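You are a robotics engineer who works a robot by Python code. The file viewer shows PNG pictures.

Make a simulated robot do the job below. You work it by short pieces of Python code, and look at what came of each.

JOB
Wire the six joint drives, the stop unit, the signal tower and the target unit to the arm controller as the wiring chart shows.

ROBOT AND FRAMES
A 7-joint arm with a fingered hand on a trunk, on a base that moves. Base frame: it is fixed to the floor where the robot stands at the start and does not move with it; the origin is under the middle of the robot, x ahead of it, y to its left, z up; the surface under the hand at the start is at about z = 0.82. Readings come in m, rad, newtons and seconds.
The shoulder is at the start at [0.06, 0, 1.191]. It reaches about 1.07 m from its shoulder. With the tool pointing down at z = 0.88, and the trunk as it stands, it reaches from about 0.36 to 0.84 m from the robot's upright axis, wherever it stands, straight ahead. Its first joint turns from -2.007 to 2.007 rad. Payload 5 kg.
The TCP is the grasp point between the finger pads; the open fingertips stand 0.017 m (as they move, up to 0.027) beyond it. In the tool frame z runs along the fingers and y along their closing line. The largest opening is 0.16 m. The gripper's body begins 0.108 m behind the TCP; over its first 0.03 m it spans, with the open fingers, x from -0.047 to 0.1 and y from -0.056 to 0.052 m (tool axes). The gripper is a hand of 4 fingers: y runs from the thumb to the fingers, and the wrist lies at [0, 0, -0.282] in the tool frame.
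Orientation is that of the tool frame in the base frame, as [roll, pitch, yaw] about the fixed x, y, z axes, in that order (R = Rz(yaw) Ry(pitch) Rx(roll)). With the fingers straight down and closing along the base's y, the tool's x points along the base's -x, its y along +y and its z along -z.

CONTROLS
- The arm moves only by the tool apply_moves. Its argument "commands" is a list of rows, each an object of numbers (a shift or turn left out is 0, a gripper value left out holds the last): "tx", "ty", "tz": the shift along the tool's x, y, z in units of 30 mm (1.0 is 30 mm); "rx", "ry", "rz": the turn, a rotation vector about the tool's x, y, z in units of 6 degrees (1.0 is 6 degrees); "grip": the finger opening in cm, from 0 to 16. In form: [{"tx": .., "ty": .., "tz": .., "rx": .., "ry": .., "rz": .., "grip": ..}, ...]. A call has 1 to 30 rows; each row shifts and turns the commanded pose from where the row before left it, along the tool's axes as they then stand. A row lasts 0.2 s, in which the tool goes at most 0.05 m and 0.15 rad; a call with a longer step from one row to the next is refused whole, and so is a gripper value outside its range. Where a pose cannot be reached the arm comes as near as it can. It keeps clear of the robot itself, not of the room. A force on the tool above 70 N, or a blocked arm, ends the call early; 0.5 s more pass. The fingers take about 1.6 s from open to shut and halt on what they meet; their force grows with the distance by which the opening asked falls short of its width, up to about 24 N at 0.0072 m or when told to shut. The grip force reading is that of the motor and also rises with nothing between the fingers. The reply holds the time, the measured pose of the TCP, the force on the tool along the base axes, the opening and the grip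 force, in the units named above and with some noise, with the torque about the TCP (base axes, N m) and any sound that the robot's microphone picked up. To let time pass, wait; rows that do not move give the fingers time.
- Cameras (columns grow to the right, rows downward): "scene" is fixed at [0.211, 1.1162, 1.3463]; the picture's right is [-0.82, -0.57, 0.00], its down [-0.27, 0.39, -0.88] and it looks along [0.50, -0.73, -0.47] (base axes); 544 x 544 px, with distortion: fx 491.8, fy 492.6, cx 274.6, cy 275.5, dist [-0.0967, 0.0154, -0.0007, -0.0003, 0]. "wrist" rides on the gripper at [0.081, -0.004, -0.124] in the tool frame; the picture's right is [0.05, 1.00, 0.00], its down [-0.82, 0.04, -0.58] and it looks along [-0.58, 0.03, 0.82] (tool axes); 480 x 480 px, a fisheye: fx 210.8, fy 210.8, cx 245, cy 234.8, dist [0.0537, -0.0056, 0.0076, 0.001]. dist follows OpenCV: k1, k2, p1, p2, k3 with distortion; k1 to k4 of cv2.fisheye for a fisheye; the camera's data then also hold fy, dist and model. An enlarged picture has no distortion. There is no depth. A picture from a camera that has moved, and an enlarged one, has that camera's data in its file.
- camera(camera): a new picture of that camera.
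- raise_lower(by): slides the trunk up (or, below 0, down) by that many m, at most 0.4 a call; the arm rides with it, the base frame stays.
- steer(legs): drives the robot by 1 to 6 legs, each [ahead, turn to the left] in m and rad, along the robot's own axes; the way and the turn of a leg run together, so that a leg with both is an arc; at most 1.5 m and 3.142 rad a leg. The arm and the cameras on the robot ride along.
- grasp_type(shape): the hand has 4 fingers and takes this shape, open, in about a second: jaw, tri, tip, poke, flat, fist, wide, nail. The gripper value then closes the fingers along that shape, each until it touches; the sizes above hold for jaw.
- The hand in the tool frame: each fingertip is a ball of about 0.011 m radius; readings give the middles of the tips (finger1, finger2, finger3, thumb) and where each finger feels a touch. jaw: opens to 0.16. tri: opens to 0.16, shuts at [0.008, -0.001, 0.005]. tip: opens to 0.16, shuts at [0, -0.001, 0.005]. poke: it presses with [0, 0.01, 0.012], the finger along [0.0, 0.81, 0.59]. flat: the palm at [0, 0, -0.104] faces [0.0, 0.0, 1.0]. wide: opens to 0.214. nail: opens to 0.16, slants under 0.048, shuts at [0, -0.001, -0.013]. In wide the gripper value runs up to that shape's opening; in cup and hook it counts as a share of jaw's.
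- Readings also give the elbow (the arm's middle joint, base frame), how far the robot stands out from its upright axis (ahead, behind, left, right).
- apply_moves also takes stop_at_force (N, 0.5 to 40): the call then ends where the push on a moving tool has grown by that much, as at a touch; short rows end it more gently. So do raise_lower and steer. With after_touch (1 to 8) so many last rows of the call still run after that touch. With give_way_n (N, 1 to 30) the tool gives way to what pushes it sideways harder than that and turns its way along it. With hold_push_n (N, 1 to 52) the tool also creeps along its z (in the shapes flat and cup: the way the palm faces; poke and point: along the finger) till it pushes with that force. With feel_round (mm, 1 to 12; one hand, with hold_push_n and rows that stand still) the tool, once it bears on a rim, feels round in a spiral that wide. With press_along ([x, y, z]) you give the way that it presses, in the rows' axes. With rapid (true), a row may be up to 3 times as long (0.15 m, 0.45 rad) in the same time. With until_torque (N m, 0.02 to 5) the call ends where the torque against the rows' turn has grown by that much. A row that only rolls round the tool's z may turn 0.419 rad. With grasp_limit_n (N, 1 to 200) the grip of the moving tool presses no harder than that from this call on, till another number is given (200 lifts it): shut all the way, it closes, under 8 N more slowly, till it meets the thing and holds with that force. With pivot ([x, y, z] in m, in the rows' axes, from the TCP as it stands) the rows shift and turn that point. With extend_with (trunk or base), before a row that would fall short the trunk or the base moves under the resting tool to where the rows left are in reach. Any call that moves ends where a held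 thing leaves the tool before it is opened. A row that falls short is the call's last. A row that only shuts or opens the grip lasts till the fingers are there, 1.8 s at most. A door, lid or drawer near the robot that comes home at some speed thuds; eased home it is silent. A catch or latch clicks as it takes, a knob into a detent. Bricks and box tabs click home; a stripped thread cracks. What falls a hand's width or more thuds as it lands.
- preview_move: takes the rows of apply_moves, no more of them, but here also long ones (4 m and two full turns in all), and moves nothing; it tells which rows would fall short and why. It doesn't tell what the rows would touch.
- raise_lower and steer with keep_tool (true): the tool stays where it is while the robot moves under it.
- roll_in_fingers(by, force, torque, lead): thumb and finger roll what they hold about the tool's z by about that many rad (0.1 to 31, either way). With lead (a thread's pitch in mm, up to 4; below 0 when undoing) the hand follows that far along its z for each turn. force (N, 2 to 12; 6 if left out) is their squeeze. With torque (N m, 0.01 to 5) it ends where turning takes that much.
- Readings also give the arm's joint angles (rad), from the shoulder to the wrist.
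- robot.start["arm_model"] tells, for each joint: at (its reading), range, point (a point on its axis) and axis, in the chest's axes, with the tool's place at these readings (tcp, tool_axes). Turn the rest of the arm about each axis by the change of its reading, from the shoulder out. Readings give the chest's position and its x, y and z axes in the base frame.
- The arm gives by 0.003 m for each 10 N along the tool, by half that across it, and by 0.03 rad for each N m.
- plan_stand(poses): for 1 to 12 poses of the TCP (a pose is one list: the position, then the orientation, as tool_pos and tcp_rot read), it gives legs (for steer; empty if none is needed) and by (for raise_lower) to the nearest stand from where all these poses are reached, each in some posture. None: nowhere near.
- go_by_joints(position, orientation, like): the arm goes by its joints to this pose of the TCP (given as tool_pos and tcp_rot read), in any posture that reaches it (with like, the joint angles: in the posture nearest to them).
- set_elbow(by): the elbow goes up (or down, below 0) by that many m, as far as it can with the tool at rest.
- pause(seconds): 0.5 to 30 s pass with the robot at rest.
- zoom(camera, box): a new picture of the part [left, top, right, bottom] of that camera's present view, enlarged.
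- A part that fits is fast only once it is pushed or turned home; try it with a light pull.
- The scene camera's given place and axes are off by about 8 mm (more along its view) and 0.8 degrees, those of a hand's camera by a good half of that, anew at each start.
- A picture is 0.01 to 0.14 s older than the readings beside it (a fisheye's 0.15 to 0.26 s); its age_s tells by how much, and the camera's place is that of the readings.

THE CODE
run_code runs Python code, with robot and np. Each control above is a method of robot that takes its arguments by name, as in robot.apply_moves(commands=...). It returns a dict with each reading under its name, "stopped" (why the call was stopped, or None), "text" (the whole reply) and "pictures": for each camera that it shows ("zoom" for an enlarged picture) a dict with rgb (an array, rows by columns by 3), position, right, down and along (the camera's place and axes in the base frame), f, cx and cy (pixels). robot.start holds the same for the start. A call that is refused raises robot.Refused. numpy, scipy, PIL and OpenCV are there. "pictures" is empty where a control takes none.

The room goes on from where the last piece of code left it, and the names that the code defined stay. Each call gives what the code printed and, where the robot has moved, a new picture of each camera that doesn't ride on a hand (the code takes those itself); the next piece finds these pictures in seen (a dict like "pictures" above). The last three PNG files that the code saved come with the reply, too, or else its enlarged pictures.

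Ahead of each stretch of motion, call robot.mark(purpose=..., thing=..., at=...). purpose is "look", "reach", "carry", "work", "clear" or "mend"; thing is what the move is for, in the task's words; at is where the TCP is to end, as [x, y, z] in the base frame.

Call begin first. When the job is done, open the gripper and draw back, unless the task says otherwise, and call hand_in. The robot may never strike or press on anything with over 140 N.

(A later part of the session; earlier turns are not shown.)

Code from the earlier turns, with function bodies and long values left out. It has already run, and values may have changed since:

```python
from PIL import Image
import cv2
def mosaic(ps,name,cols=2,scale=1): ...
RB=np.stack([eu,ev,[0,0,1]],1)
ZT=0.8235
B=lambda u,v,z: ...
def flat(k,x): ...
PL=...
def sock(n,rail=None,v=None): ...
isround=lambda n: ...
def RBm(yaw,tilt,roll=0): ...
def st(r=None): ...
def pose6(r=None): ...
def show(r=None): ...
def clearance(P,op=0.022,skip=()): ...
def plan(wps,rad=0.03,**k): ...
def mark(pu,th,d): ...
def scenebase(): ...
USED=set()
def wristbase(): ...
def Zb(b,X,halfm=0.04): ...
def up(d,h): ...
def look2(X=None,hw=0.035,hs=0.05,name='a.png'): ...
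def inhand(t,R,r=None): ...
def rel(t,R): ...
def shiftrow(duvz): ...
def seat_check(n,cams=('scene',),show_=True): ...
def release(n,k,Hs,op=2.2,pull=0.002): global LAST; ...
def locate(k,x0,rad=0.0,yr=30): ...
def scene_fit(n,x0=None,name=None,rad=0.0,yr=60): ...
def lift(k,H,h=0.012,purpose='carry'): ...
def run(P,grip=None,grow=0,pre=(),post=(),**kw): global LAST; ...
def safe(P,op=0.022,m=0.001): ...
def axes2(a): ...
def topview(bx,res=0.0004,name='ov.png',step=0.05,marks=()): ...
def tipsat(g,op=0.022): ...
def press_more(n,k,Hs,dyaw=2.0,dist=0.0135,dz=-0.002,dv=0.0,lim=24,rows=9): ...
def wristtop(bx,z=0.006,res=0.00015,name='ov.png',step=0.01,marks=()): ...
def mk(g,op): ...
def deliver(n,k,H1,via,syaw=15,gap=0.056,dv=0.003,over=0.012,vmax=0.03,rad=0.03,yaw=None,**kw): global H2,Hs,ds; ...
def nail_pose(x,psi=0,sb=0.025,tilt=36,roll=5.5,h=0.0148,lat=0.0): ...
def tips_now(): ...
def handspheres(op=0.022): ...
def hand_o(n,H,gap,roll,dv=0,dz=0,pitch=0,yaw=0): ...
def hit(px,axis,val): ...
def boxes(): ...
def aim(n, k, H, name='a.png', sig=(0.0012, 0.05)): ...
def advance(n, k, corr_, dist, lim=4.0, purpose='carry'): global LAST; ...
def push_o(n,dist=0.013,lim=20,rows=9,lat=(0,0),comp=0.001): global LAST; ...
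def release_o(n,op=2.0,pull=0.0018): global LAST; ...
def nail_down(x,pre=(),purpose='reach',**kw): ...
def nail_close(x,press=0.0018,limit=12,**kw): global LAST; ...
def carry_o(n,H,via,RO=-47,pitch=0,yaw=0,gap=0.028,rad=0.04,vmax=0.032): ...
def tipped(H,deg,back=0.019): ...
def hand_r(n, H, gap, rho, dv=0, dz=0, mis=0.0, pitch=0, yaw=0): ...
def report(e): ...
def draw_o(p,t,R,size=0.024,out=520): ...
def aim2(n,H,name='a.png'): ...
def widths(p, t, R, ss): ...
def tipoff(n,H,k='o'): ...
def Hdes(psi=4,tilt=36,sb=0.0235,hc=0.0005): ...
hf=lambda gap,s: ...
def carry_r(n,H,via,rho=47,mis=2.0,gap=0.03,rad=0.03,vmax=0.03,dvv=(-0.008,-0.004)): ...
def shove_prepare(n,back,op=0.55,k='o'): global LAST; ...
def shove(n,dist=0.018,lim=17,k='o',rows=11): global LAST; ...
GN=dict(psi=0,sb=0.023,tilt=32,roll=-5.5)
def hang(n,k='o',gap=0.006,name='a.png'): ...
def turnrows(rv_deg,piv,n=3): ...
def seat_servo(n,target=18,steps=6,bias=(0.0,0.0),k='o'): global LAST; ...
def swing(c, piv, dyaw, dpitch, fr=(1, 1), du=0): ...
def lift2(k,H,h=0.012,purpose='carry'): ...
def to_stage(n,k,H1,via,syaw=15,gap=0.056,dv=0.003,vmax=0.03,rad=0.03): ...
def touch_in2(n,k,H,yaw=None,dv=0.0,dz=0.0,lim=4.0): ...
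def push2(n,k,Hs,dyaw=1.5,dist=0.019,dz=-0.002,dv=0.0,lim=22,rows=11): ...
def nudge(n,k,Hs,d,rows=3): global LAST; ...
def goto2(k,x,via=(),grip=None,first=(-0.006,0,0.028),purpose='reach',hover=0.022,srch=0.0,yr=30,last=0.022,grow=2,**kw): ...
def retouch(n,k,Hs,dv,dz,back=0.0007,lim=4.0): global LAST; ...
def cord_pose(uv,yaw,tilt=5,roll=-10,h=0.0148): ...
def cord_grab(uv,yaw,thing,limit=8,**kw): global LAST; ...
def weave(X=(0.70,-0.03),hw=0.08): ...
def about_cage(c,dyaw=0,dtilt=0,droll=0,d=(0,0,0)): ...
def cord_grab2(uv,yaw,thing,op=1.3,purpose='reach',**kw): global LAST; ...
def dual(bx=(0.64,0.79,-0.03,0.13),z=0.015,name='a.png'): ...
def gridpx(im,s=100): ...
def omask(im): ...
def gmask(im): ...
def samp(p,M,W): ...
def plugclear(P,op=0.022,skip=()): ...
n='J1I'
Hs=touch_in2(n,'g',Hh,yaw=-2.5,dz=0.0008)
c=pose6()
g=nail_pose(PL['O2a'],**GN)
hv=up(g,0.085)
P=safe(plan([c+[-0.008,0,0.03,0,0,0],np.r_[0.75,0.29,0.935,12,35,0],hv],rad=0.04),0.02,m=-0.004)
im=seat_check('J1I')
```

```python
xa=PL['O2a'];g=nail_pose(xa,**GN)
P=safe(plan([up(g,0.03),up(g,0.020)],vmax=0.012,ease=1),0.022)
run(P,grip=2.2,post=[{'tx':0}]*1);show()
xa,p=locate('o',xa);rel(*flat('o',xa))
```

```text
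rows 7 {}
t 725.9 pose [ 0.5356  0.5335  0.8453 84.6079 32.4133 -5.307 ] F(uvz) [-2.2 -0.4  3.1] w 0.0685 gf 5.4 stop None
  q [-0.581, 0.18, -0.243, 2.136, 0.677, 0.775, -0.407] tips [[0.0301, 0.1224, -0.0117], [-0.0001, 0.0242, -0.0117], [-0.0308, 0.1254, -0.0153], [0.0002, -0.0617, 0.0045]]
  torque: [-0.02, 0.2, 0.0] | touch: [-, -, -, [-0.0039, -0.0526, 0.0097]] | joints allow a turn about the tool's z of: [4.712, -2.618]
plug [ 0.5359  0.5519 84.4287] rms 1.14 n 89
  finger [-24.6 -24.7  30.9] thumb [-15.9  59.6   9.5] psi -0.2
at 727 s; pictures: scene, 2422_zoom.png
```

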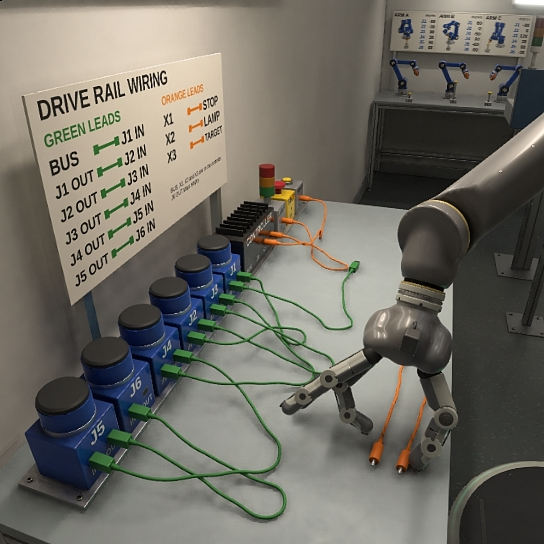

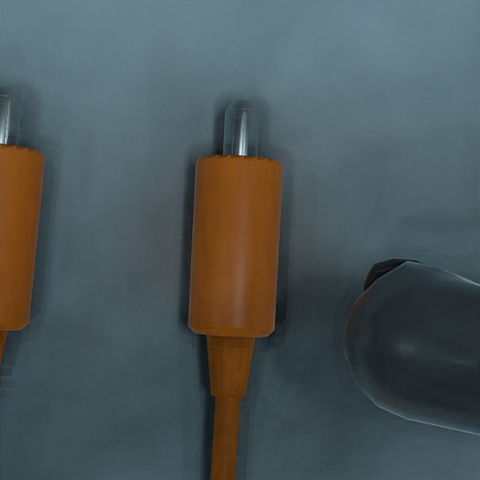

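```python
c=pose6();mark('reach','orange lead plug for STOP',g)
LAST=robot.apply_moves(commands=[shiftrow([0,0,0.008]),shiftrow([0,0,0.007]),{'grip':2.1}]);show()
xa,p=locate('o',xa);rel(*flat('o',xa));xb=scene_fit('O2b')
```

```text
t 733.5 pose [ 0.5368  0.5354  0.8603 84.6783 32.434  -5.6456] F(uvz) [-0.2 -0.3  0. ] w 0.0696 gf 0.1 stop None
  q [-0.59, 0.152, -0.246, 2.124, 0.632, 0.789, -0.361] tips [[0.0294, 0.1215, -0.0109], [-0.0002, 0.0214, -0.0107], [-0.0308, 0.1254, -0.0153], [0.0002, -0.0644, 0.004]]
  torque: [-0.01, 0.01, 0.03] | joints allow a turn about the tool's z of: [3.491, -2.618]
plug [ 0.5369  0.5535 84.4292] rms 1.22 n 89
  finger [-23.8 -22.   44.9] thumb [-15.9  62.2  24.3] psi -0.2
O2b scene [ 0.4929  0.5554 84.6854] rms 99.00 7 of 100 was [ 0.4929  0.5554 84.6854]
at 735 s; pictures: scene, 2426_zoom.png, 2428_zoom.png
```

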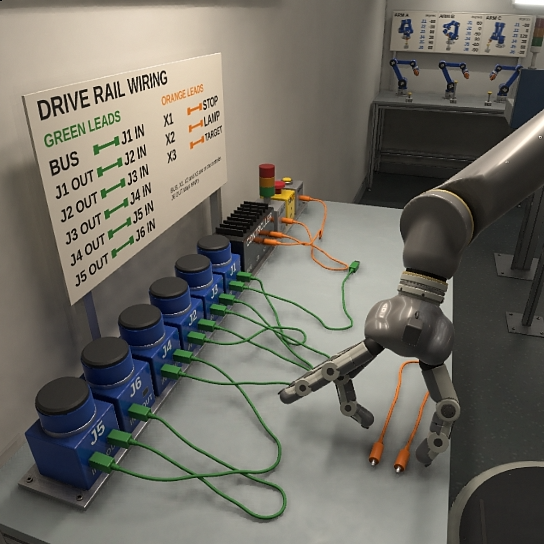

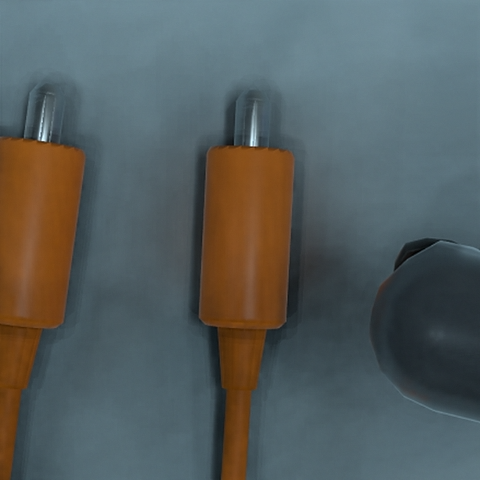

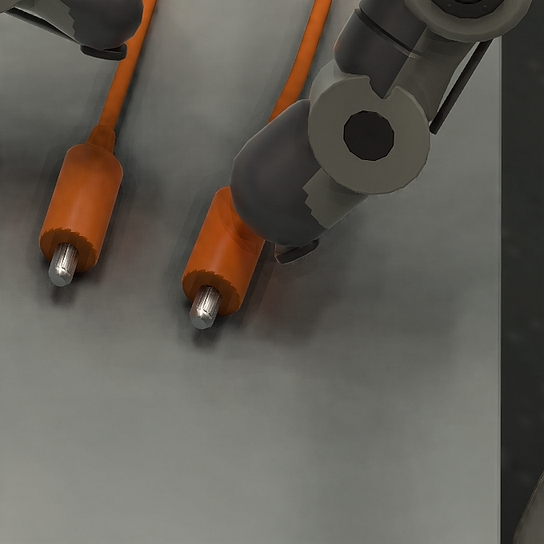

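```python
xb,p=locate('o',np.array([0.503,0.554,81.0]),rad=0.006,yr=12);PL['O2b']=xb;PL['O2a']=xa
c=pose6();Rh=RB.T@RBm(*g[3:])
mid=0.5*((RB.T@(flat('o',xa)[0]-flat('o',xa)[1][:,0]*0.015))+(RB.T@(flat('o',xb)[0]-flat('o',xb)[1][:,0]*0.015)));print(mid)
e=g.copy();e[:3]=np.r_[mid[:2],ZT+0.031]-Rh@np.array([0,-0.037,0.005]);print(e,c)
mark('reach','orange lead plug for STOP, thumb between the two plugs',e)
run(safe(plan([e],vmax=0.008,ease=1),0.05),grip=5.2,post=[{'tx':0}]*2);show();print(tips_now())
look2(X=B(mid[0],mid[1],ZT+0.01),hw=0.05,hs=0.04,name='b.png')
```

```text
search [ 0.506   0.5555 75.    ] 1.0
plug [ 0.5044  0.5555 79.3593] rms 1.03 n 90
[0.5185 0.5396 0.8264]
[ 0.5546  0.5336  0.8582 84.6961 32.     -5.5   ] [ 0.5368  0.5354  0.8603 84.6783 32.434  -5.6456]
rows 4 {}
t 740.0 pose [ 0.5535  0.5328  0.8576 84.7865 31.724  -5.3469] F(uvz) [-0.2 -0.5  0.1] w 0.0555 gf 0.1 stop None
  q [-0.576, 0.195, -0.251, 2.07, 0.607, 0.82, -0.365] tips [[0.03, 0.1202, -0.0101], [-0.0001, 0.0333, -0.0108], [-0.0299, 0.1214, -0.0121], [-0.0007, -0.0387, -0.0073]]
  mean force: [-0.04, 0.3, -0.04] | torque: [-0.01, 0.01, 0.01] | joints allow a turn about the tool's z of: [4.712, -2.793]
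[[0.6723 0.5423 0.0737]
 [0.5852 0.5241 0.0504]
 [0.6715 0.4901 0.0441]
 [0.5142 0.532  0.0404]]
at 740 s; pictures: scene, b.png
```

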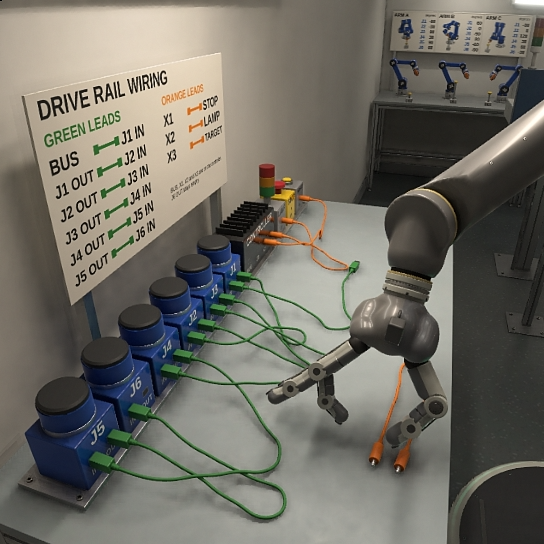

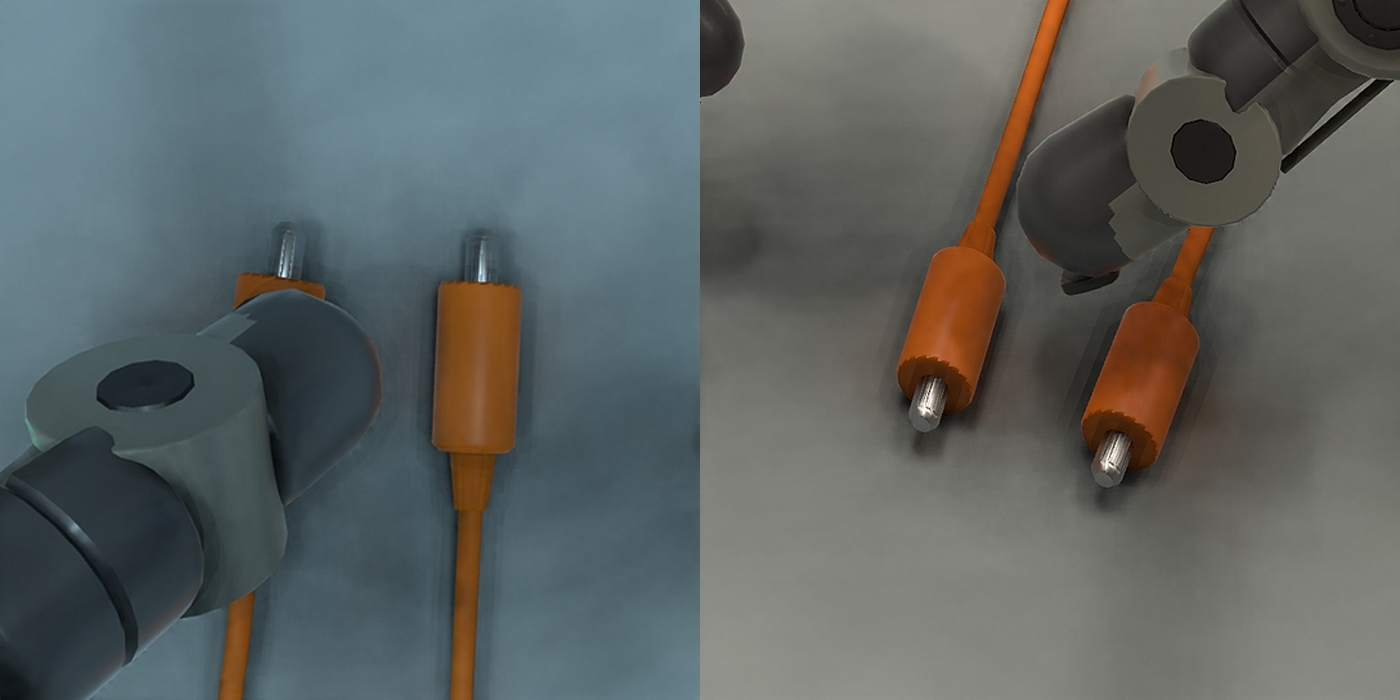

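```python
TH=np.array([0,-0.0605,0.005]);e=g.copy();e[:3]=np.r_[mid[0]+0.001,mid[1]-0.002,ZT+0.026]-Rh@TH
run(safe(plan([e],vmax=0.008,ease=1),0.1),grip=10,post=[{'tx':0}]*2);show();print(tips_now())
look2(X=B(mid[0],mid[1],ZT+0.01),hw=0.05,hs=0.04,name='b.png')
```

```text
rows 5 {}
t 741.6 pose [ 0.5802  0.528   0.8552 84.8439 31.9168 -5.6775] F(uvz) [ 0.4 -0.5 -0.4] w 0.0986 gf 0.0 stop None
  q [-0.586, 0.25, -0.302, 2.009, 0.623, 0.86, -0.417] tips [[0.0297, 0.1212, -0.0119], [0.0004, 0.0598, 0.0062], [-0.0301, 0.1221, -0.0132], [-0.0003, -0.0634, 0.0041]]
  mean force: [0.05, 0.36, -0.21] | torque: [0.04, -0.02, 0.0] | joints allow a turn about the tool's z of: [4.712, -2.793]
[[0.6995 0.5362 0.0735]
 [0.6403 0.5262 0.0367]
 [0.6988 0.4846 0.0432]
 [0.5179 0.5355 0.0259]]
at 742 s; pictures: scene, b.png
```

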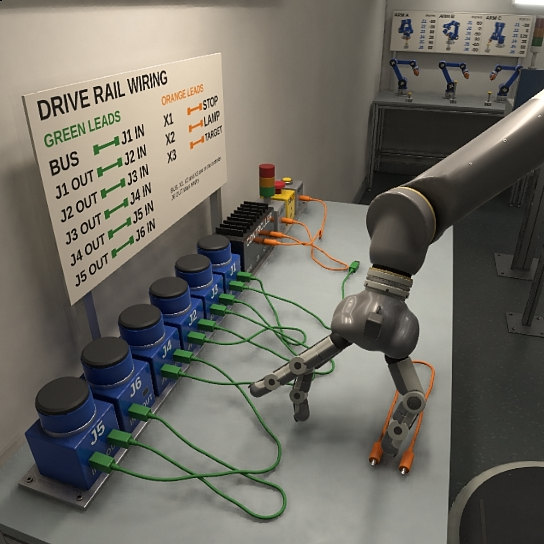

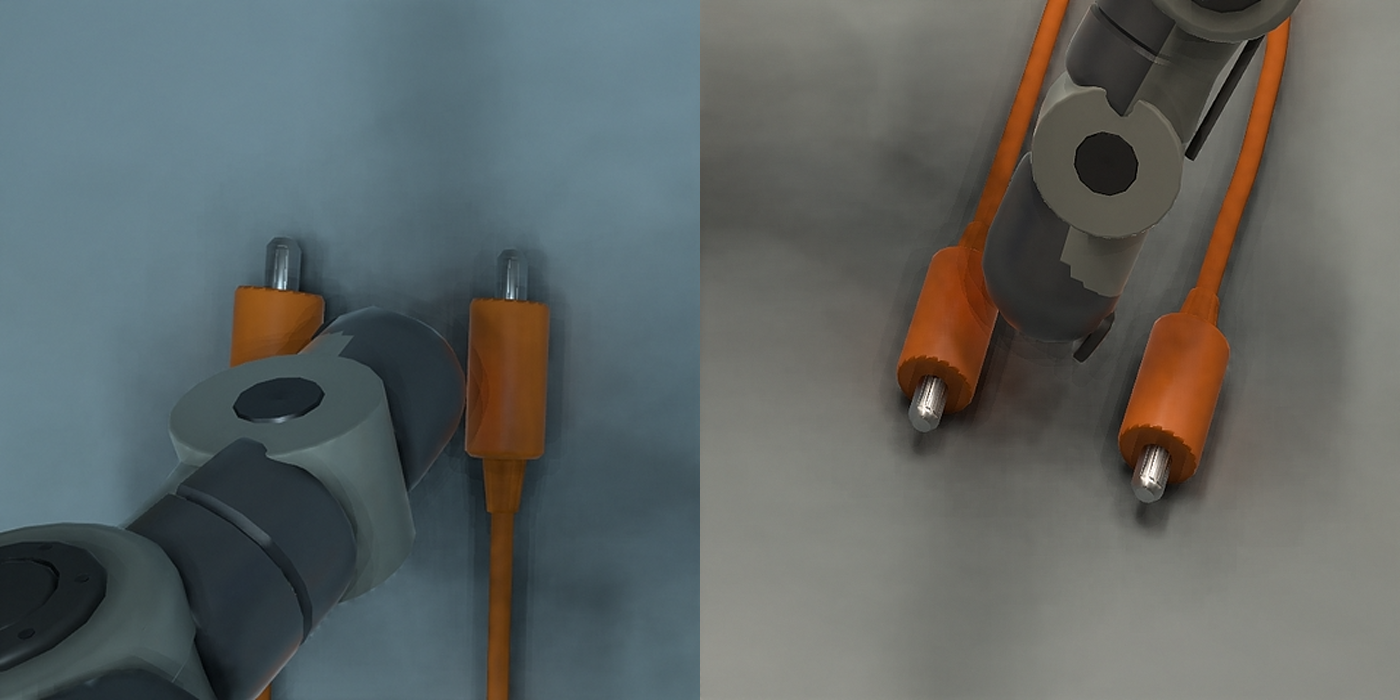

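```python
c=pose6();e1=c+[0,0,-0.0075,0,0,0];e2=e1+[-0.033,0.003,0,0,0,0]
mark('reach','orange lead plug for STOP, sliding its mate aside',e2)
run(plan([e1,e2],vmax=0.008,ease=1,rad=0.005),stop_at_force=5);show();print(tips_now())
g=nail_pose(xa,**GN);hv=up(g,0.024)
LAST=robot.apply_moves(commands=[dict(shiftrow([0.002,0,0.005]),grip=2.2)]+[shiftrow([-0.004,0.001,0.001])]*3+[{'tx':0}]*4);show();print(tips_now())
look2(X=B(0.51,0.54,ZT+0.01),hw=0.06,hs=0.05,name='b.png')
```

```text
t 743.6 pose [ 0.5458  0.5318  0.8493 84.8135 31.9198 -5.7261] F(uvz) [ 0.1 -0.2  0.4] w 0.0987 gf 0.0 stop None
  q [-0.611, 0.192, -0.283, 2.107, 0.658, 0.789, -0.4] tips [[0.0297, 0.1212, -0.0119], [0.0004, 0.0598, 0.0062], [-0.0301, 0.1221, -0.0132], [-0.0003, -0.0634, 0.0041]]
  torque: [0.03, 0.0, 0.01] | joints allow a turn about the tool's z of: [4.712, -2.618]
[[0.665  0.54   0.0677]
 [0.6059 0.53   0.0308]
 [0.6643 0.4884 0.0374]
 [0.4835 0.5394 0.0199]]
t 745.7 pose [ 0.5364  0.5331  0.8579 84.8135 31.9198 -5.7261] F(uvz) [0.5 0.3 0.1] w 0.0209 gf 0.1 stop None
  q [-0.625, 0.159, -0.279, 2.124, 0.632, 0.787, -0.361] tips [[0.0301, 0.1246, -0.0138], [0.0007, 0.019, -0.012], [-0.0305, 0.1197, -0.0107], [-0.0004, -0.0252, -0.0141]]
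  mean force: [-0.24, 0.0, 0.01] | torque: [0.02, -0.04, 0.0] | joints allow a turn about the tool's z of: [3.491, -2.618]
[[0.6588 0.5404 0.0784]
 [0.5536 0.5258 0.0509]
 [0.6528 0.4909 0.0434]
 [0.5095 0.5278 0.0477]]
at 746 s; pictures: scene, b.png
```

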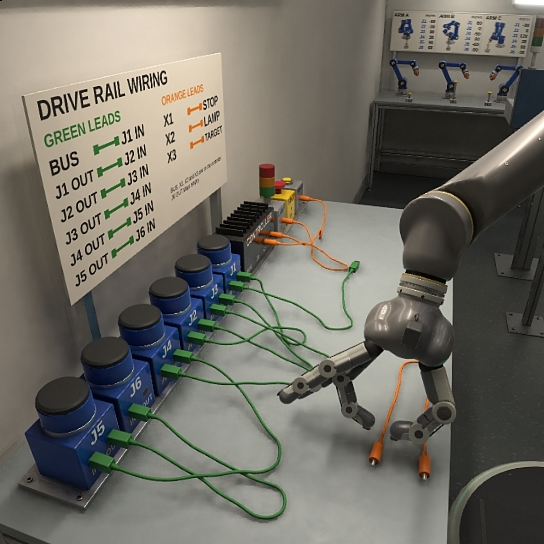

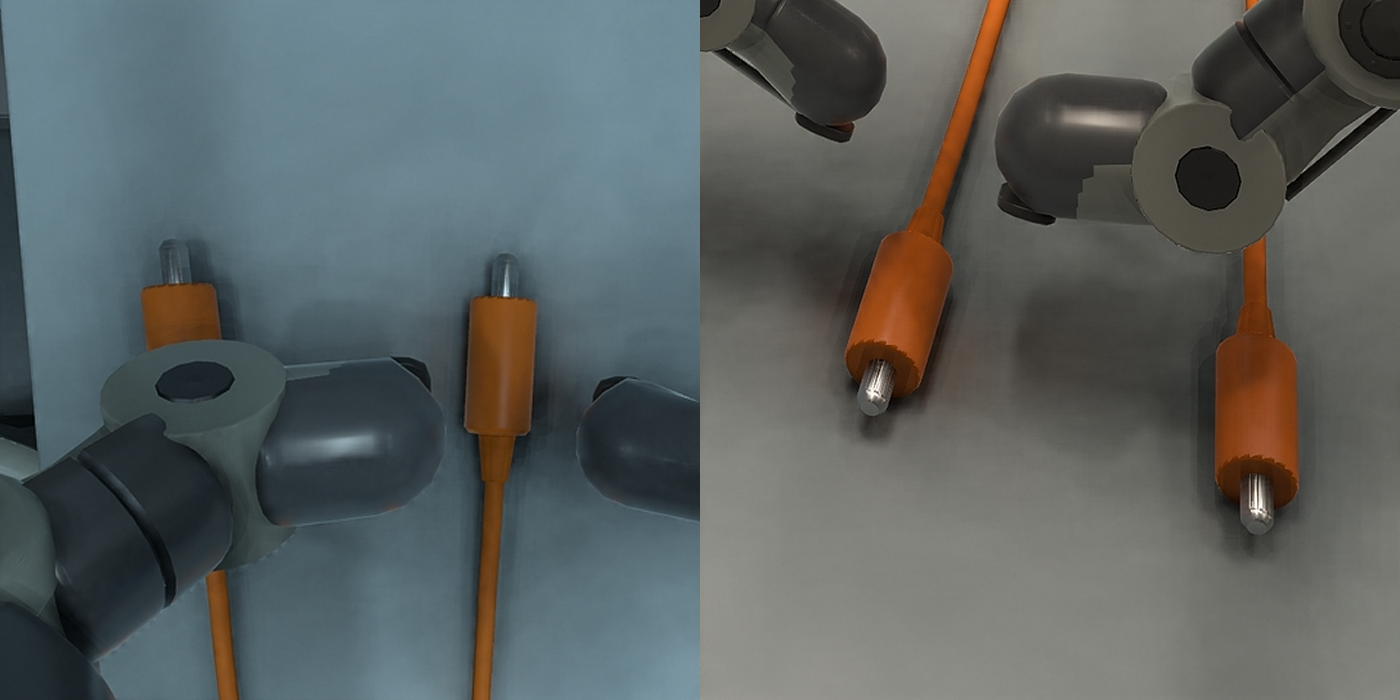

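```python
xa,p=locate('o',xa);g=nail_pose(xa,**GN)
mark('reach','orange lead plug for STOP',g)
run(plan([up(g,0.016)],vmax=0.009,ease=1),post=[{'tx':0}]);xa,p=locate('o',xa);rel(*flat('o',xa))
xa=nail_down(xa,**GN);show()
look2(X=B(xa[0],xa[1]-0.02,ZT+0.008),hw=0.035,hs=0.03,name='b.png')
```

```text
plug [ 0.5364  0.552  84.558 ] rms 1.21 n 89
plug [ 0.5365  0.5514 84.2826] rms 1.10 n 89
  finger [-21.  -24.7  27.3] thumb [-22.5  21.2  25.2] psi -0.4
dz -0.2 [None, None, None, [-0.0084, -0.0252, -0.002]] [0.017  0.0153]
plug [ 0.5363  0.5527 83.8919] rms 1.19 n 89
  finger [-22.6 -24.9  10. ] thumb [-24.   21.    8.2] psi -0.3
t 748.9 pose [ 0.5379  0.5364  0.8244 84.2167 31.7184 -5.2495] F(uvz) [ 0.  -0.6  1.5] w 0.0216 gf 0.0 stop stopped in row 7: the force on the tool changed by as much as was asked; the commanded pose now lies on the row's line, as far along as the tool got
  q [-0.604, 0.22, -0.257, 2.145, 0.735, 0.733, -0.435] tips [[0.0301, 0.1245, -0.0143], [-0.0004, 0.0226, -0.012], [-0.0301, 0.1247, -0.0152], [-0.0001, -0.0233, -0.0147]]
  torque: [-0.02, 0.03, 0.0] | touch: [-, -, -, [-0.0084, -0.0252, -0.002]] | joints allow a turn about the tool's z of: [4.014, -4.189] | stopped in row 7: the force on the tool changed by as much as was asked; the commanded pose now lies on the row's line, as far along as the tool got
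at 749 s; pictures: scene, b.png
```

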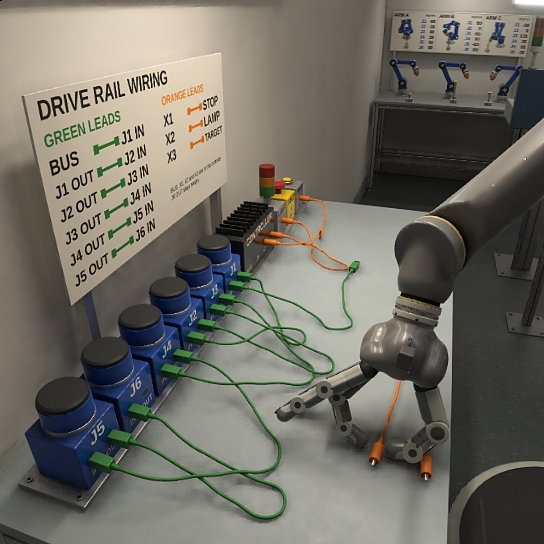

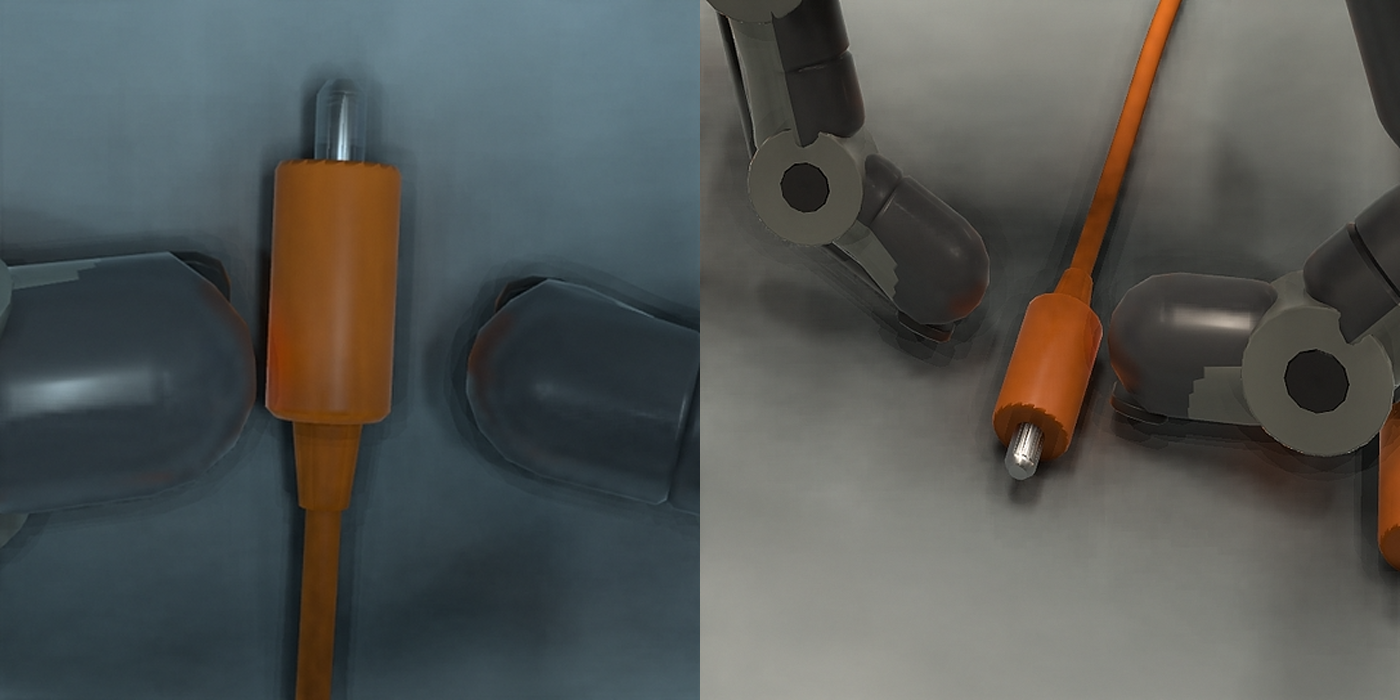

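```python
xa,H0=nail_close(xa,**GN)
H1,pw=lift('o',H0);show()
look2(hw=0.035,hs=0.03,name='b.png')
print(H1)
```

```text
xy error [-0.4  0.2]
plug [ 0.5388  0.5512 83.6216] rms 1.51 n 55
  finger [-22.5 -12.    9. ] thumb [-23.7  17.7   8.1] psi -0.7
  w 0.0068 gf 12.1 F [ 2.1 -1.   3.2] [None, [0.0009, 0.005, -0.005], [-0.0351, 0.1183, -0.0037], [0.0004, -0.0081, -0.0061]]
  normals down: finger 32 thumb 31 w 0.0049 gf 6.3
  finger [-22.6 -12.6   8. ] thumb [-24.   16.9   8.1] psi 0.5
t 751.5 pose [ 0.5379  0.536   0.8355 84.2157 31.6722 -5.4478] F(uvz) [ 0.5 -0.2  0.8] w 0.0049 gf 6.3 stop None
  q [-0.611, 0.201, -0.264, 2.135, 0.695, 0.749, -0.398] tips [[0.0302, 0.0953, 0.0047], [-0.0004, 0.0121, -0.0109], [-0.03, 0.1049, -0.0001], [-0.0002, -0.0173, -0.0144]]
  torque: [-0.02, -0.04, -0.01] | touch: [-, [0.0003, 0.0051, -0.0059], [-0.035, 0.104, 0.0077], [-0.0003, -0.008, -0.0056]] | joints allow a turn about the tool's z of: [4.712, -2.793]
(array([ 0.0153, -0.0015,  0.0066]), array([[ 0.8528,  0.0472,  0.5201],
       [-0.0077, -0.9947,  0.1028],
       [ 0.5222, -0.0916, -0.8479]]))
at 751 s; pictures: scene, b.png
```

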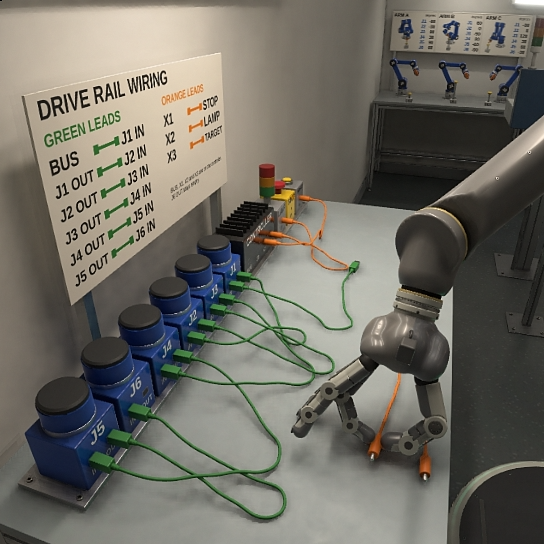

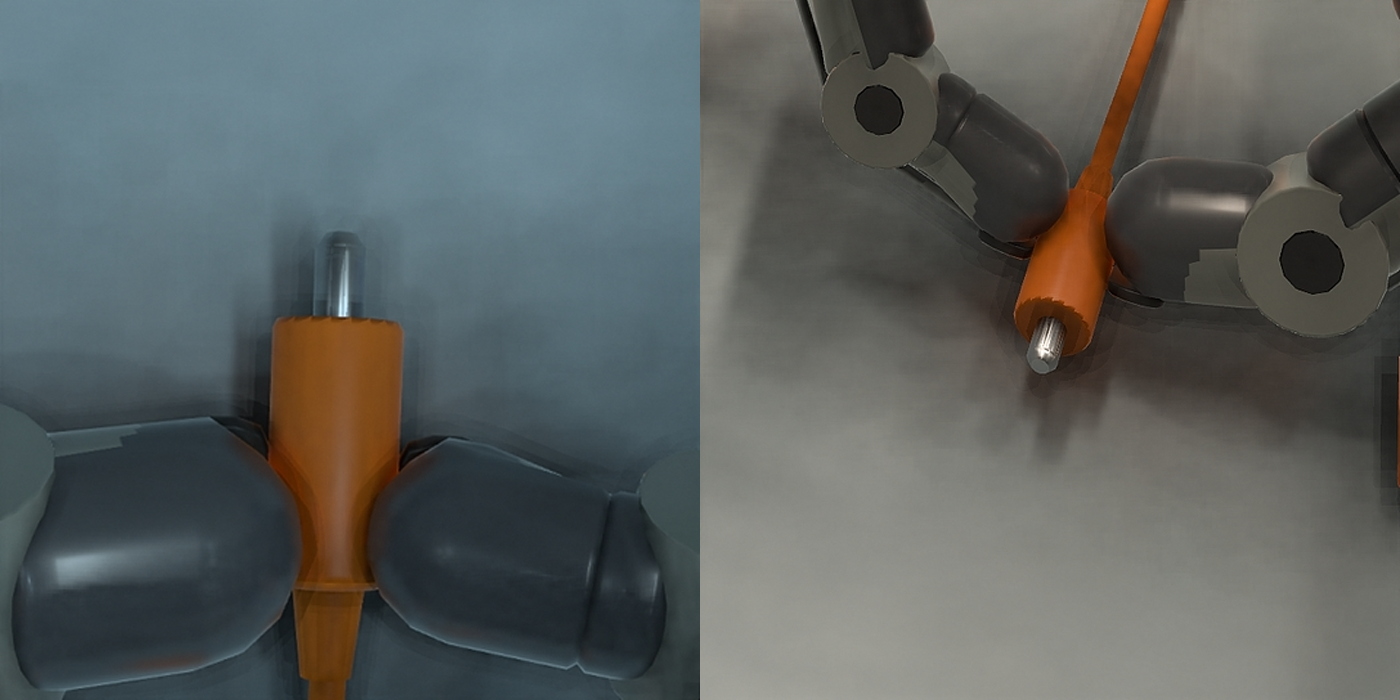

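```python
topview((0.44,0.88,-0.36,0.30),res=0.0006,name='ov.png')
ps=Zb(scenebase(),B(0.79,-0.14,ZT+0.03),0.10);Image.fromarray(ps['rgb']).resize((900,900),Image.BICUBIC).save('c.png')
for rho in(5,12,18,24,30,40):
  for mis in(0,2):
    e=hand_r('STOP',H1,0,rho,mis=mis);print(rho,mis,e.round(3),clearance([e],0.005),plugclear([e],0.005))
```

```text
5 0 [ 0.842 -0.177  0.863 -0.485 31.52  -5.   ] {'units': -0.0216, 'tgtbtn': -0.0003} {'LAMP': 0.0126, 'TGT': -0.0095}
5 2 [ 0.842 -0.177  0.863 -2.492 31.695 -4.995] {'units': -0.0183, 'tgtbtn': 0.003} {'LAMP': 0.0113, 'TGT': -0.0112}
12 0 [  0.842  -0.178   0.863  -0.493  31.575 -12.   ] {'units': -0.0198, 'tgtbtn': -0.0003} {'LAMP': 0.0042, 'TGT': -0.0049}
12 2 [  0.842  -0.177   0.863  -2.537  32.    -11.989] {'units': -0.0183, 'tgtbtn': 0.003} {'LAMP': 0.0025, 'TGT': -0.0064}
18 0 [  0.842  -0.178   0.864  -0.506  31.625 -17.999] {'units': -0.0104, 'tgtbtn': -0.0003, 'tower': 0.0124} {'LAMP': -0.0023, 'TGT': -0.0001}
18 2 [  0.842  -0.177   0.863  -2.608  32.274 -17.983] {'units': -0.0103, 'tgtbtn': 0.003, 'tower': 0.0121} {'LAMP': -0.0044, 'TGT': -0.0015}
24 0 [  0.842  -0.178   0.864  -0.525  31.678 -23.999] {'units': -0.0014, 'tgtbtn': -0.0003, 'tower': 0.0085} {'LAMP': -0.0086, 'TGT': 0.0061}
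24 2 [  0.842  -0.178   0.864  -2.714  32.568 -23.976] {'units': -0.0013, 'tgtbtn': 0.003, 'tower': 0.0084} {'LAMP': -0.0099, 'TGT': 0.0052}
30 0 [  0.842  -0.178   0.864  -0.551  31.736 -29.999] {'units': 0.0071, 'tgtbtn': 0.0018, 'tower': 0.0084} {'LAMP': -0.0111, 'TGT': 0.0135}
30 2 [  0.842  -0.178   0.864  -2.86   32.89  -29.969] {'plate': 0.0195, 'units': 0.0072, 'tgtbtn': 0.0048, 'tower': 0.0083} {'LAMP': -0.0122, 'TGT': 0.0135}
40 0 [  0.842  -0.178   0.865  -0.617  31.851 -39.998] {'table': 0.0153, 'plate': 0.015, 'units': 0.0109, 'tgtbtn': 0.0115, 'tower': 0.0083} {'LAMP': -0.0104}
40 2 [  0.842  -0.178   0.864  -3.227  33.528 -39.955] {'table': 0.0144, 'plate': 0.0136, 'units': 0.0105, 'tgtbtn': 0.0134, 'tower': 0.0082} {'LAMP': -0.0122}
at 751 s; pictures: ov.png, c.png
```

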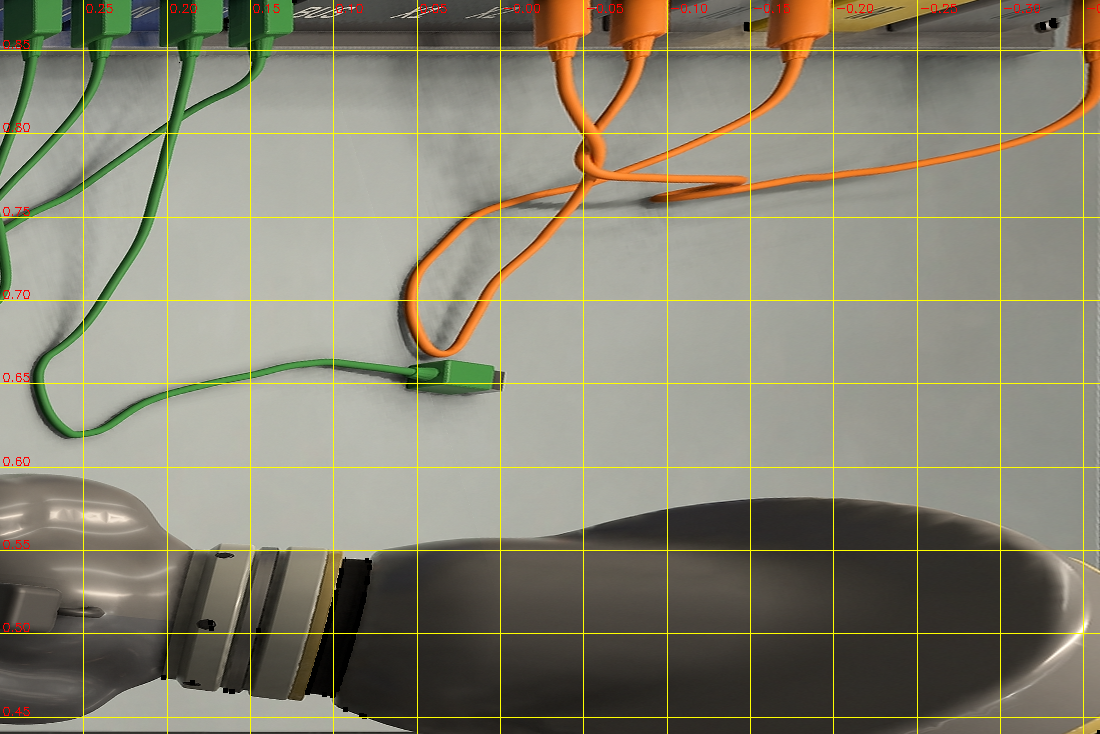

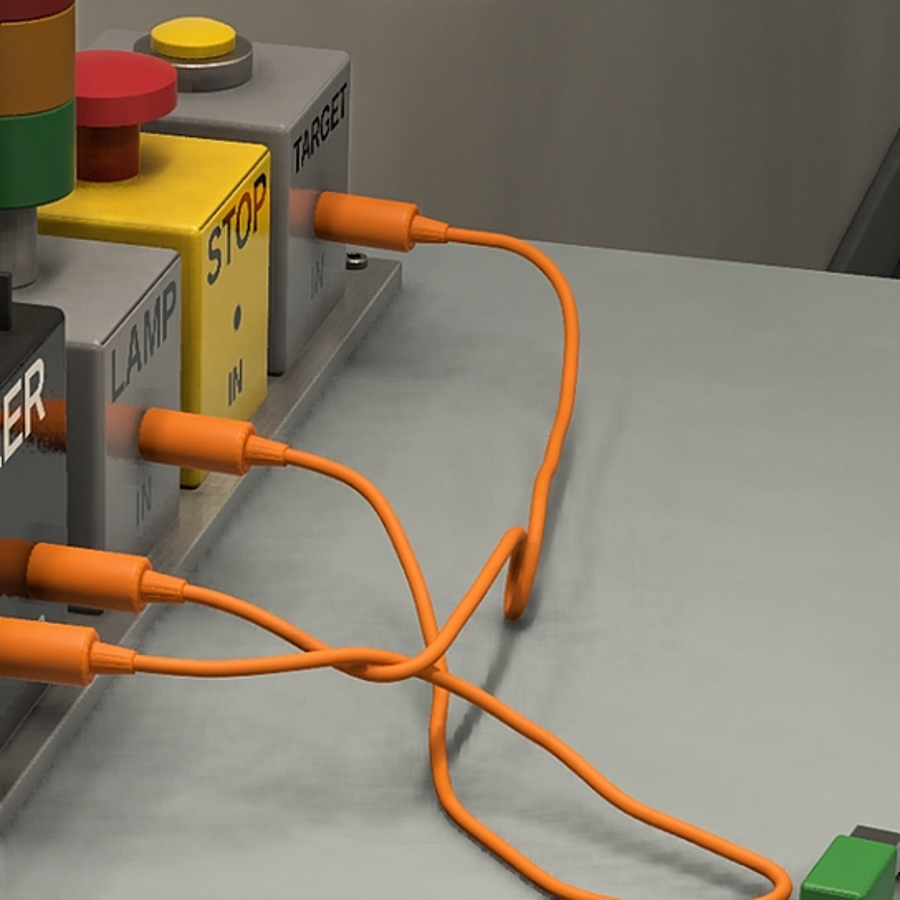

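```python
def rigidclear(P,op=0.005,skip=()):
    S0=handspheres(op);S=[]
    for i in range(len(S0)-5):
        if np.linalg.norm(S0[i+1,:3]-S0[i,:3])<0.03: S+=[S0[i]*(1-t)+S0[i+1]*t for t in np.linspace(0,1,5)]
    S=np.array(S);out={}
    for d in P:
        X=(S[:,:3]@RBm(*d[3:]).T)@RB+d[:3]
        for n in USED:
            if n in skip: continue
            s=RB.T@sock(n)
            for L0,L1,r in((0,0.0225,0.0068 if isround(n) else 0.009),(0.027,0.035,0.003)):
                q=np.c_[np.clip(X[:,0],s[0]-L1,s[0]-L0),np.full(len(X),s[1]),np.full(len(X),s[2])]
                out[n]=min(out.get(n,9),(np.linalg.norm(X-q,axis=1)-S[:,3]-r).min())
    return {n:round(float(v),4) for n,v in out.items() if v<0.02}
for rho in(40,44,47,50,53,56):
  for mis in(-2,0,2):
    e=hand_r('STOP',H1,0,rho,mis=mis);print(rho,mis,e.round(3),clearance([e],0.005),rigidclear([e],0.005))
```

```text
40 -2 [  0.842  -0.179   0.865   1.993  30.173 -39.983] {'table': 0.0162, 'plate': 0.0163, 'units': 0.0106, 'tgtbtn': 0.0099, 'tower': 0.0084} {'LAMP': -0.0032}
40 0 [  0.842  -0.178   0.865  -0.617  31.851 -39.998] {'table': 0.0153, 'plate': 0.015, 'units': 0.0109, 'tgtbtn': 0.0115, 'tower': 0.0083} {'LAMP': -0.0054}
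40 2 [  0.842  -0.178   0.864  -3.227  33.528 -39.955] {'table': 0.0144, 'plate': 0.0136, 'units': 0.0105, 'tgtbtn': 0.0134, 'tower': 0.0082} {'LAMP': -0.0075}
44 -2 [  0.842  -0.179   0.865   2.125  29.976 -43.98 ] {'table': 0.0112, 'plate': 0.0144, 'units': 0.0106, 'tgtbtn': 0.0146, 'tower': 0.0086} {'LAMP': -0.0017}
44 0 [  0.842  -0.178   0.865  -0.655  31.907 -43.998] {'table': 0.0102, 'plate': 0.0129, 'units': 0.0109, 'tgtbtn': 0.016, 'tower': 0.0085} {'LAMP': -0.0035}
44 2 [  0.842  -0.178   0.864  -3.433  33.836 -43.949] {'table': 0.0092, 'plate': 0.0115, 'units': 0.0105, 'tgtbtn': 0.0176, 'tower': 0.0084} {'LAMP': -0.0055}
47 -2 [  0.842  -0.179   0.865   2.244  29.809 -46.978] {'table': 0.0075, 'plate': 0.013, 'units': 0.0106, 'tgtbtn': 0.0185, 'tower': 0.0095} {'LAMP': -0.0005}
47 0 [  0.842  -0.178   0.865  -0.688  31.953 -46.998] {'table': 0.0064, 'plate': 0.0115, 'units': 0.0109, 'tgtbtn': 0.0197, 'tower': 0.0095} {'LAMP': -0.0022}
47 2 [  0.842  -0.178   0.864  -3.618  34.096 -46.943] {'table': 0.0054, 'plate': 0.01, 'units': 0.0105, 'tower': 0.0095} {'LAMP': -0.0037}
50 -2 [  0.842  -0.179   0.865   2.383  29.623 -49.976] {'table': 0.0038, 'plate': 0.0118, 'units': 0.0106, 'stopbtn': 0.0194, 'tower': 0.0112} {'LAMP': 0.0012}
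50 0 [  0.842  -0.179   0.865  -0.727  32.006 -49.998] {'table': 0.0027, 'plate': 0.0103, 'units': 0.0109, 'tower': 0.0113} {'LAMP': -0.0006}
50 2 [  0.842  -0.178   0.865  -3.835  34.386 -49.937] {'table': 0.0017, 'plate': 0.0087, 'units': 0.0105, 'tower': 0.0113} {'LAMP': -0.0022}
53 -2 [  0.842  -0.179   0.866   2.548  29.412 -52.973] {'table': 0.0002, 'plate': 0.0107, 'ctl': 0.0199, 'units': 0.0106, 'stopbtn': 0.0186, 'tower': 0.0135} {'LAMP': 0.0025}
53 0 [  0.842  -0.179   0.865  -0.774  32.065 -52.997] {'table': -0.0009, 'plate': 0.0091, 'ctl': 0.0195, 'units': 0.0109, 'stopbtn': 0.02, 'tower': 0.0135} {'LAMP': 0.0012}
53 2 [  0.842  -0.178   0.865  -4.093  34.715 -52.93 ] {'table': -0.002, 'plate': 0.0075, 'ctl': 0.0191, 'units': 0.0105, 'tower': 0.0135} {'LAMP': 0.0}
56 -2 [  0.842  -0.179   0.866   2.745  29.17  -55.969] {'table': -0.0033, 'plate': 0.0097, 'ctl': 0.0123, 'fins': 0.0183, 'units': 0.0106, 'stopbtn': 0.0176, 'tower': 0.016} {'LAMP': 0.0043}
56 0 [  0.842  -0.179   0.865  -0.83   32.134 -55.997] {'table': -0.0045, 'plate': 0.0081, 'ctl': 0.0119, 'fins': 0.018, 'units': 0.0109, 'stopbtn': 0.0191, 'tower': 0.016} {'LAMP': 0.003}
56 2 [  0.842  -0.178   0.865  -4.4    35.093 -55.922] {'table': -0.0056, 'plate': 0.0065, 'ctl': 0.0115, 'fins': 0.0176, 'units': 0.0105, 'tower': 0.0161} {'LAMP': 0.0018}
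at 751 s; pictures: none, as the robot has not moved
```

```python
c=pose6()
W=[np.r_[0.555,0.525,0.860,72,32,-7],np.r_[0.588,0.42,0.868,25,32,-10],np.r_[0.56,0.26,0.868,-5,32,-10],np.r_[0.515,0.05,0.866,-15,32,-10],np.r_[0.52,-0.19,0.866,-10,32,-12]]
P=safe(plan(W,rad=0.06,vmax=0.034,wmax=0.11),0.005)
mark('carry','orange lead plug to STOP',hand_r('STOP',H1,0.03,48,mis=-1));run(P,grasp_limit_n=200);show()
topview((0.42,0.88,-0.30,0.42),res=0.0006,name='ov.png')
look2(hw=0.035,hs=0.04,name='b.png')
```

```text
rows 30 {'table': -0.0014}
t 758.0 pose [  0.5222  -0.1897   0.8651  -9.9316  31.8966 -11.6181] F(uvz) [-0.   0.3 -0.5] w 0.0029 gf 10.9 stop None
  q [-1.269, -0.316, -2.079, 2.087, -0.298, 0.394, 0.888] tips [[0.0302, 0.0926, 0.0048], [-0.0004, 0.0121, -0.0109], [-0.031, 0.0934, 0.0048], [-0.0003, -0.0169, -0.0124]]
  torque: [-0.04, 0.0, 0.05] | touch: [-, [0.0009, 0.0053, -0.0006], -, [0.0014, -0.0092, -0.0013]] | joints allow a turn about the tool's z of: [2.618, -3.84] | heard: thud, thud
at 769 s; pictures: scene, ov.png, b.png
```

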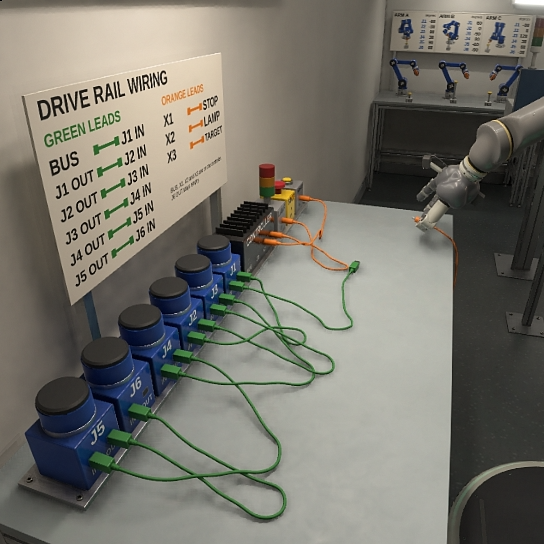

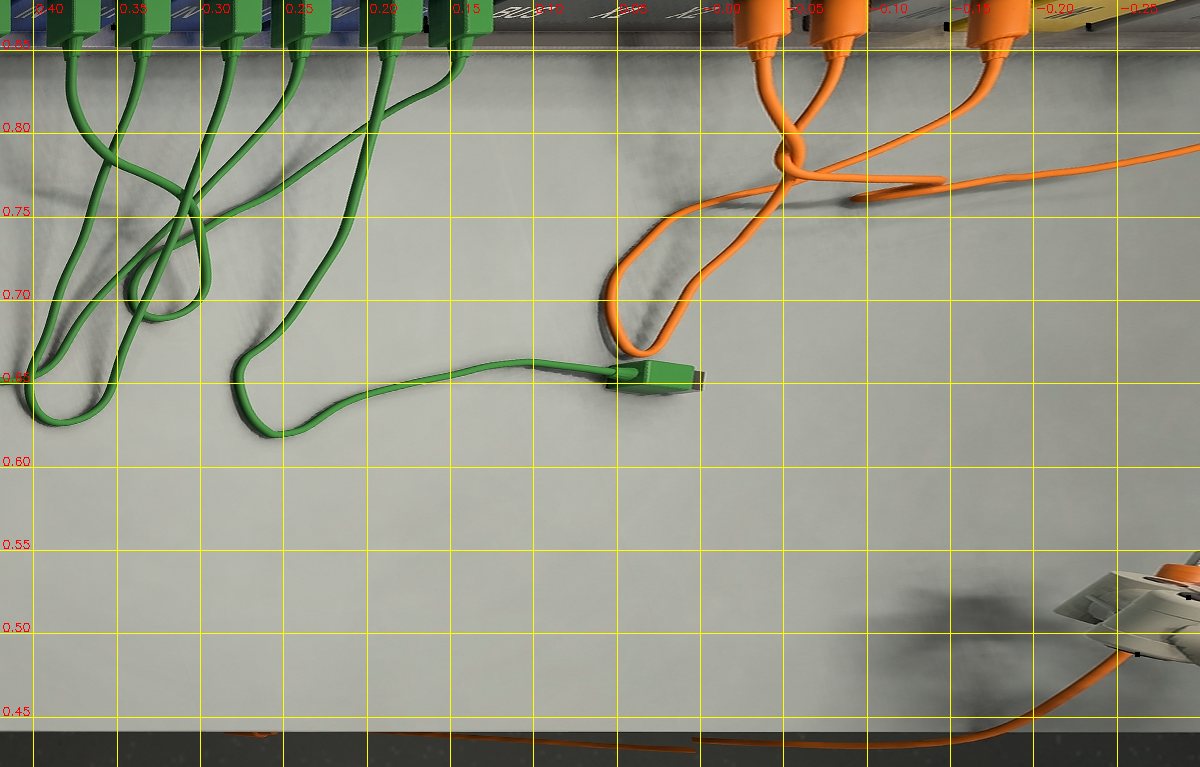

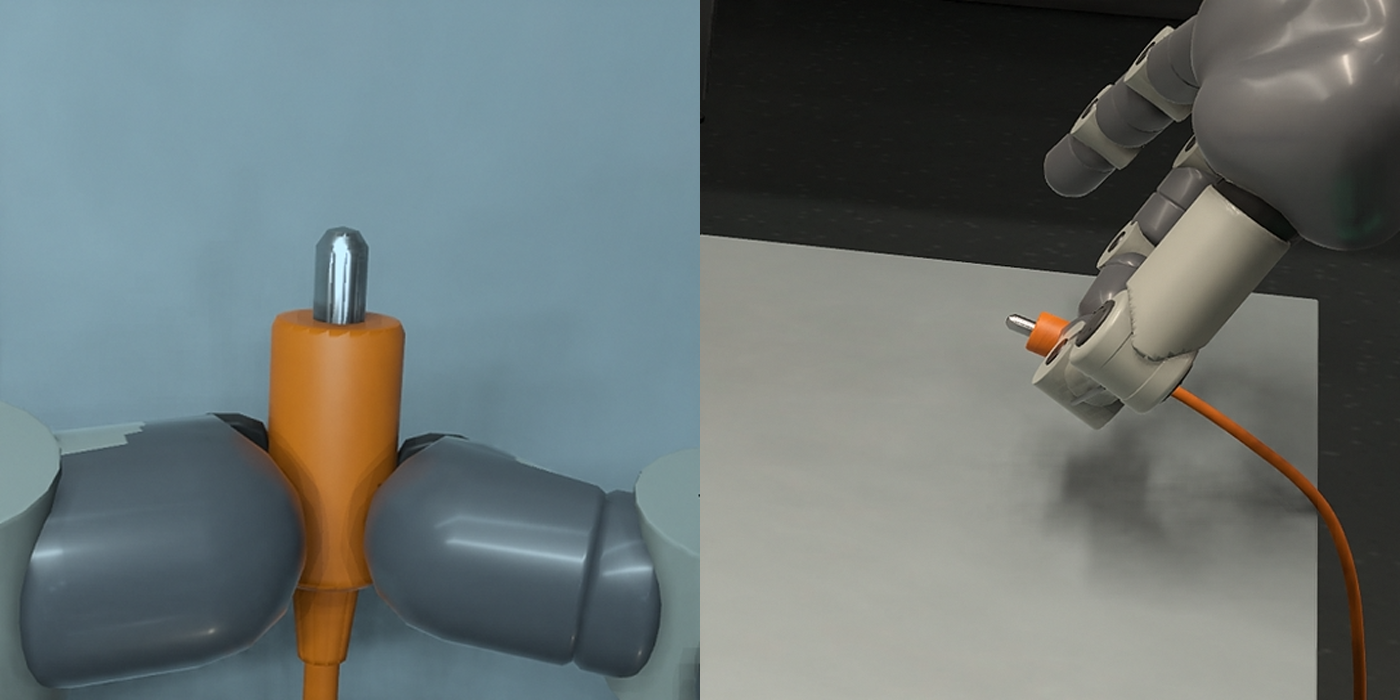

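```python
c=pose6();e=np.r_[0.69,-0.185,0.846,0,32,-12]
P=plan([np.r_[0.56,-0.188,0.849,-4,32,-12],e],vmax=0.012,ease=1)
mark('mend','orange lead, draw its hanging end back onto the bench',e);run(P,stop_at_force=3.5);show()
pw=Zb(wristbase(),st()[0]+st()[1]@[0.008,0,0.012],0.035);ps=Zb(scenebase(),st()[0],0.04);p3=Zb(scenebase(),B(0.45,-0.17,ZT-0.06),0.17)
mosaic([cv2.resize(p_['rgb'],(620,620),interpolation=cv2.INTER_CUBIC) for p_ in(pw,ps,p3)],'b.png',cols=3)
```

```text
t 771.9 pose [  0.5687  -0.1869   0.8501  -4.279   32.2058 -12.1715] F(uvz) [-0.1 -0.1 -0.3] w 0.0033 gf 11.5 stop None
  q [-1.742, -0.312, -2.548, 2.007, 0.108, 0.384, 0.476] tips [[0.0299, 0.0941, 0.0047], [-0.0004, 0.0121, -0.0109], [-0.031, 0.0934, 0.0048], [-0.0003, -0.0169, -0.0124]]
  torque: [-0.02, 0.0, 0.04] | touch: [-, [0.0015, 0.005, -0.0014], -, [0.0015, -0.009, -0.0016]] | out of reach, approached as far as the arm can: row 6 (row 6: joint 2, 3 at its end (1 is at the shoulder); short by 0.012 m and 0.017 rad) | joints allow a turn about the tool's z of: [2.443, -3.491]
at 774 s; pictures: scene, b.png
```

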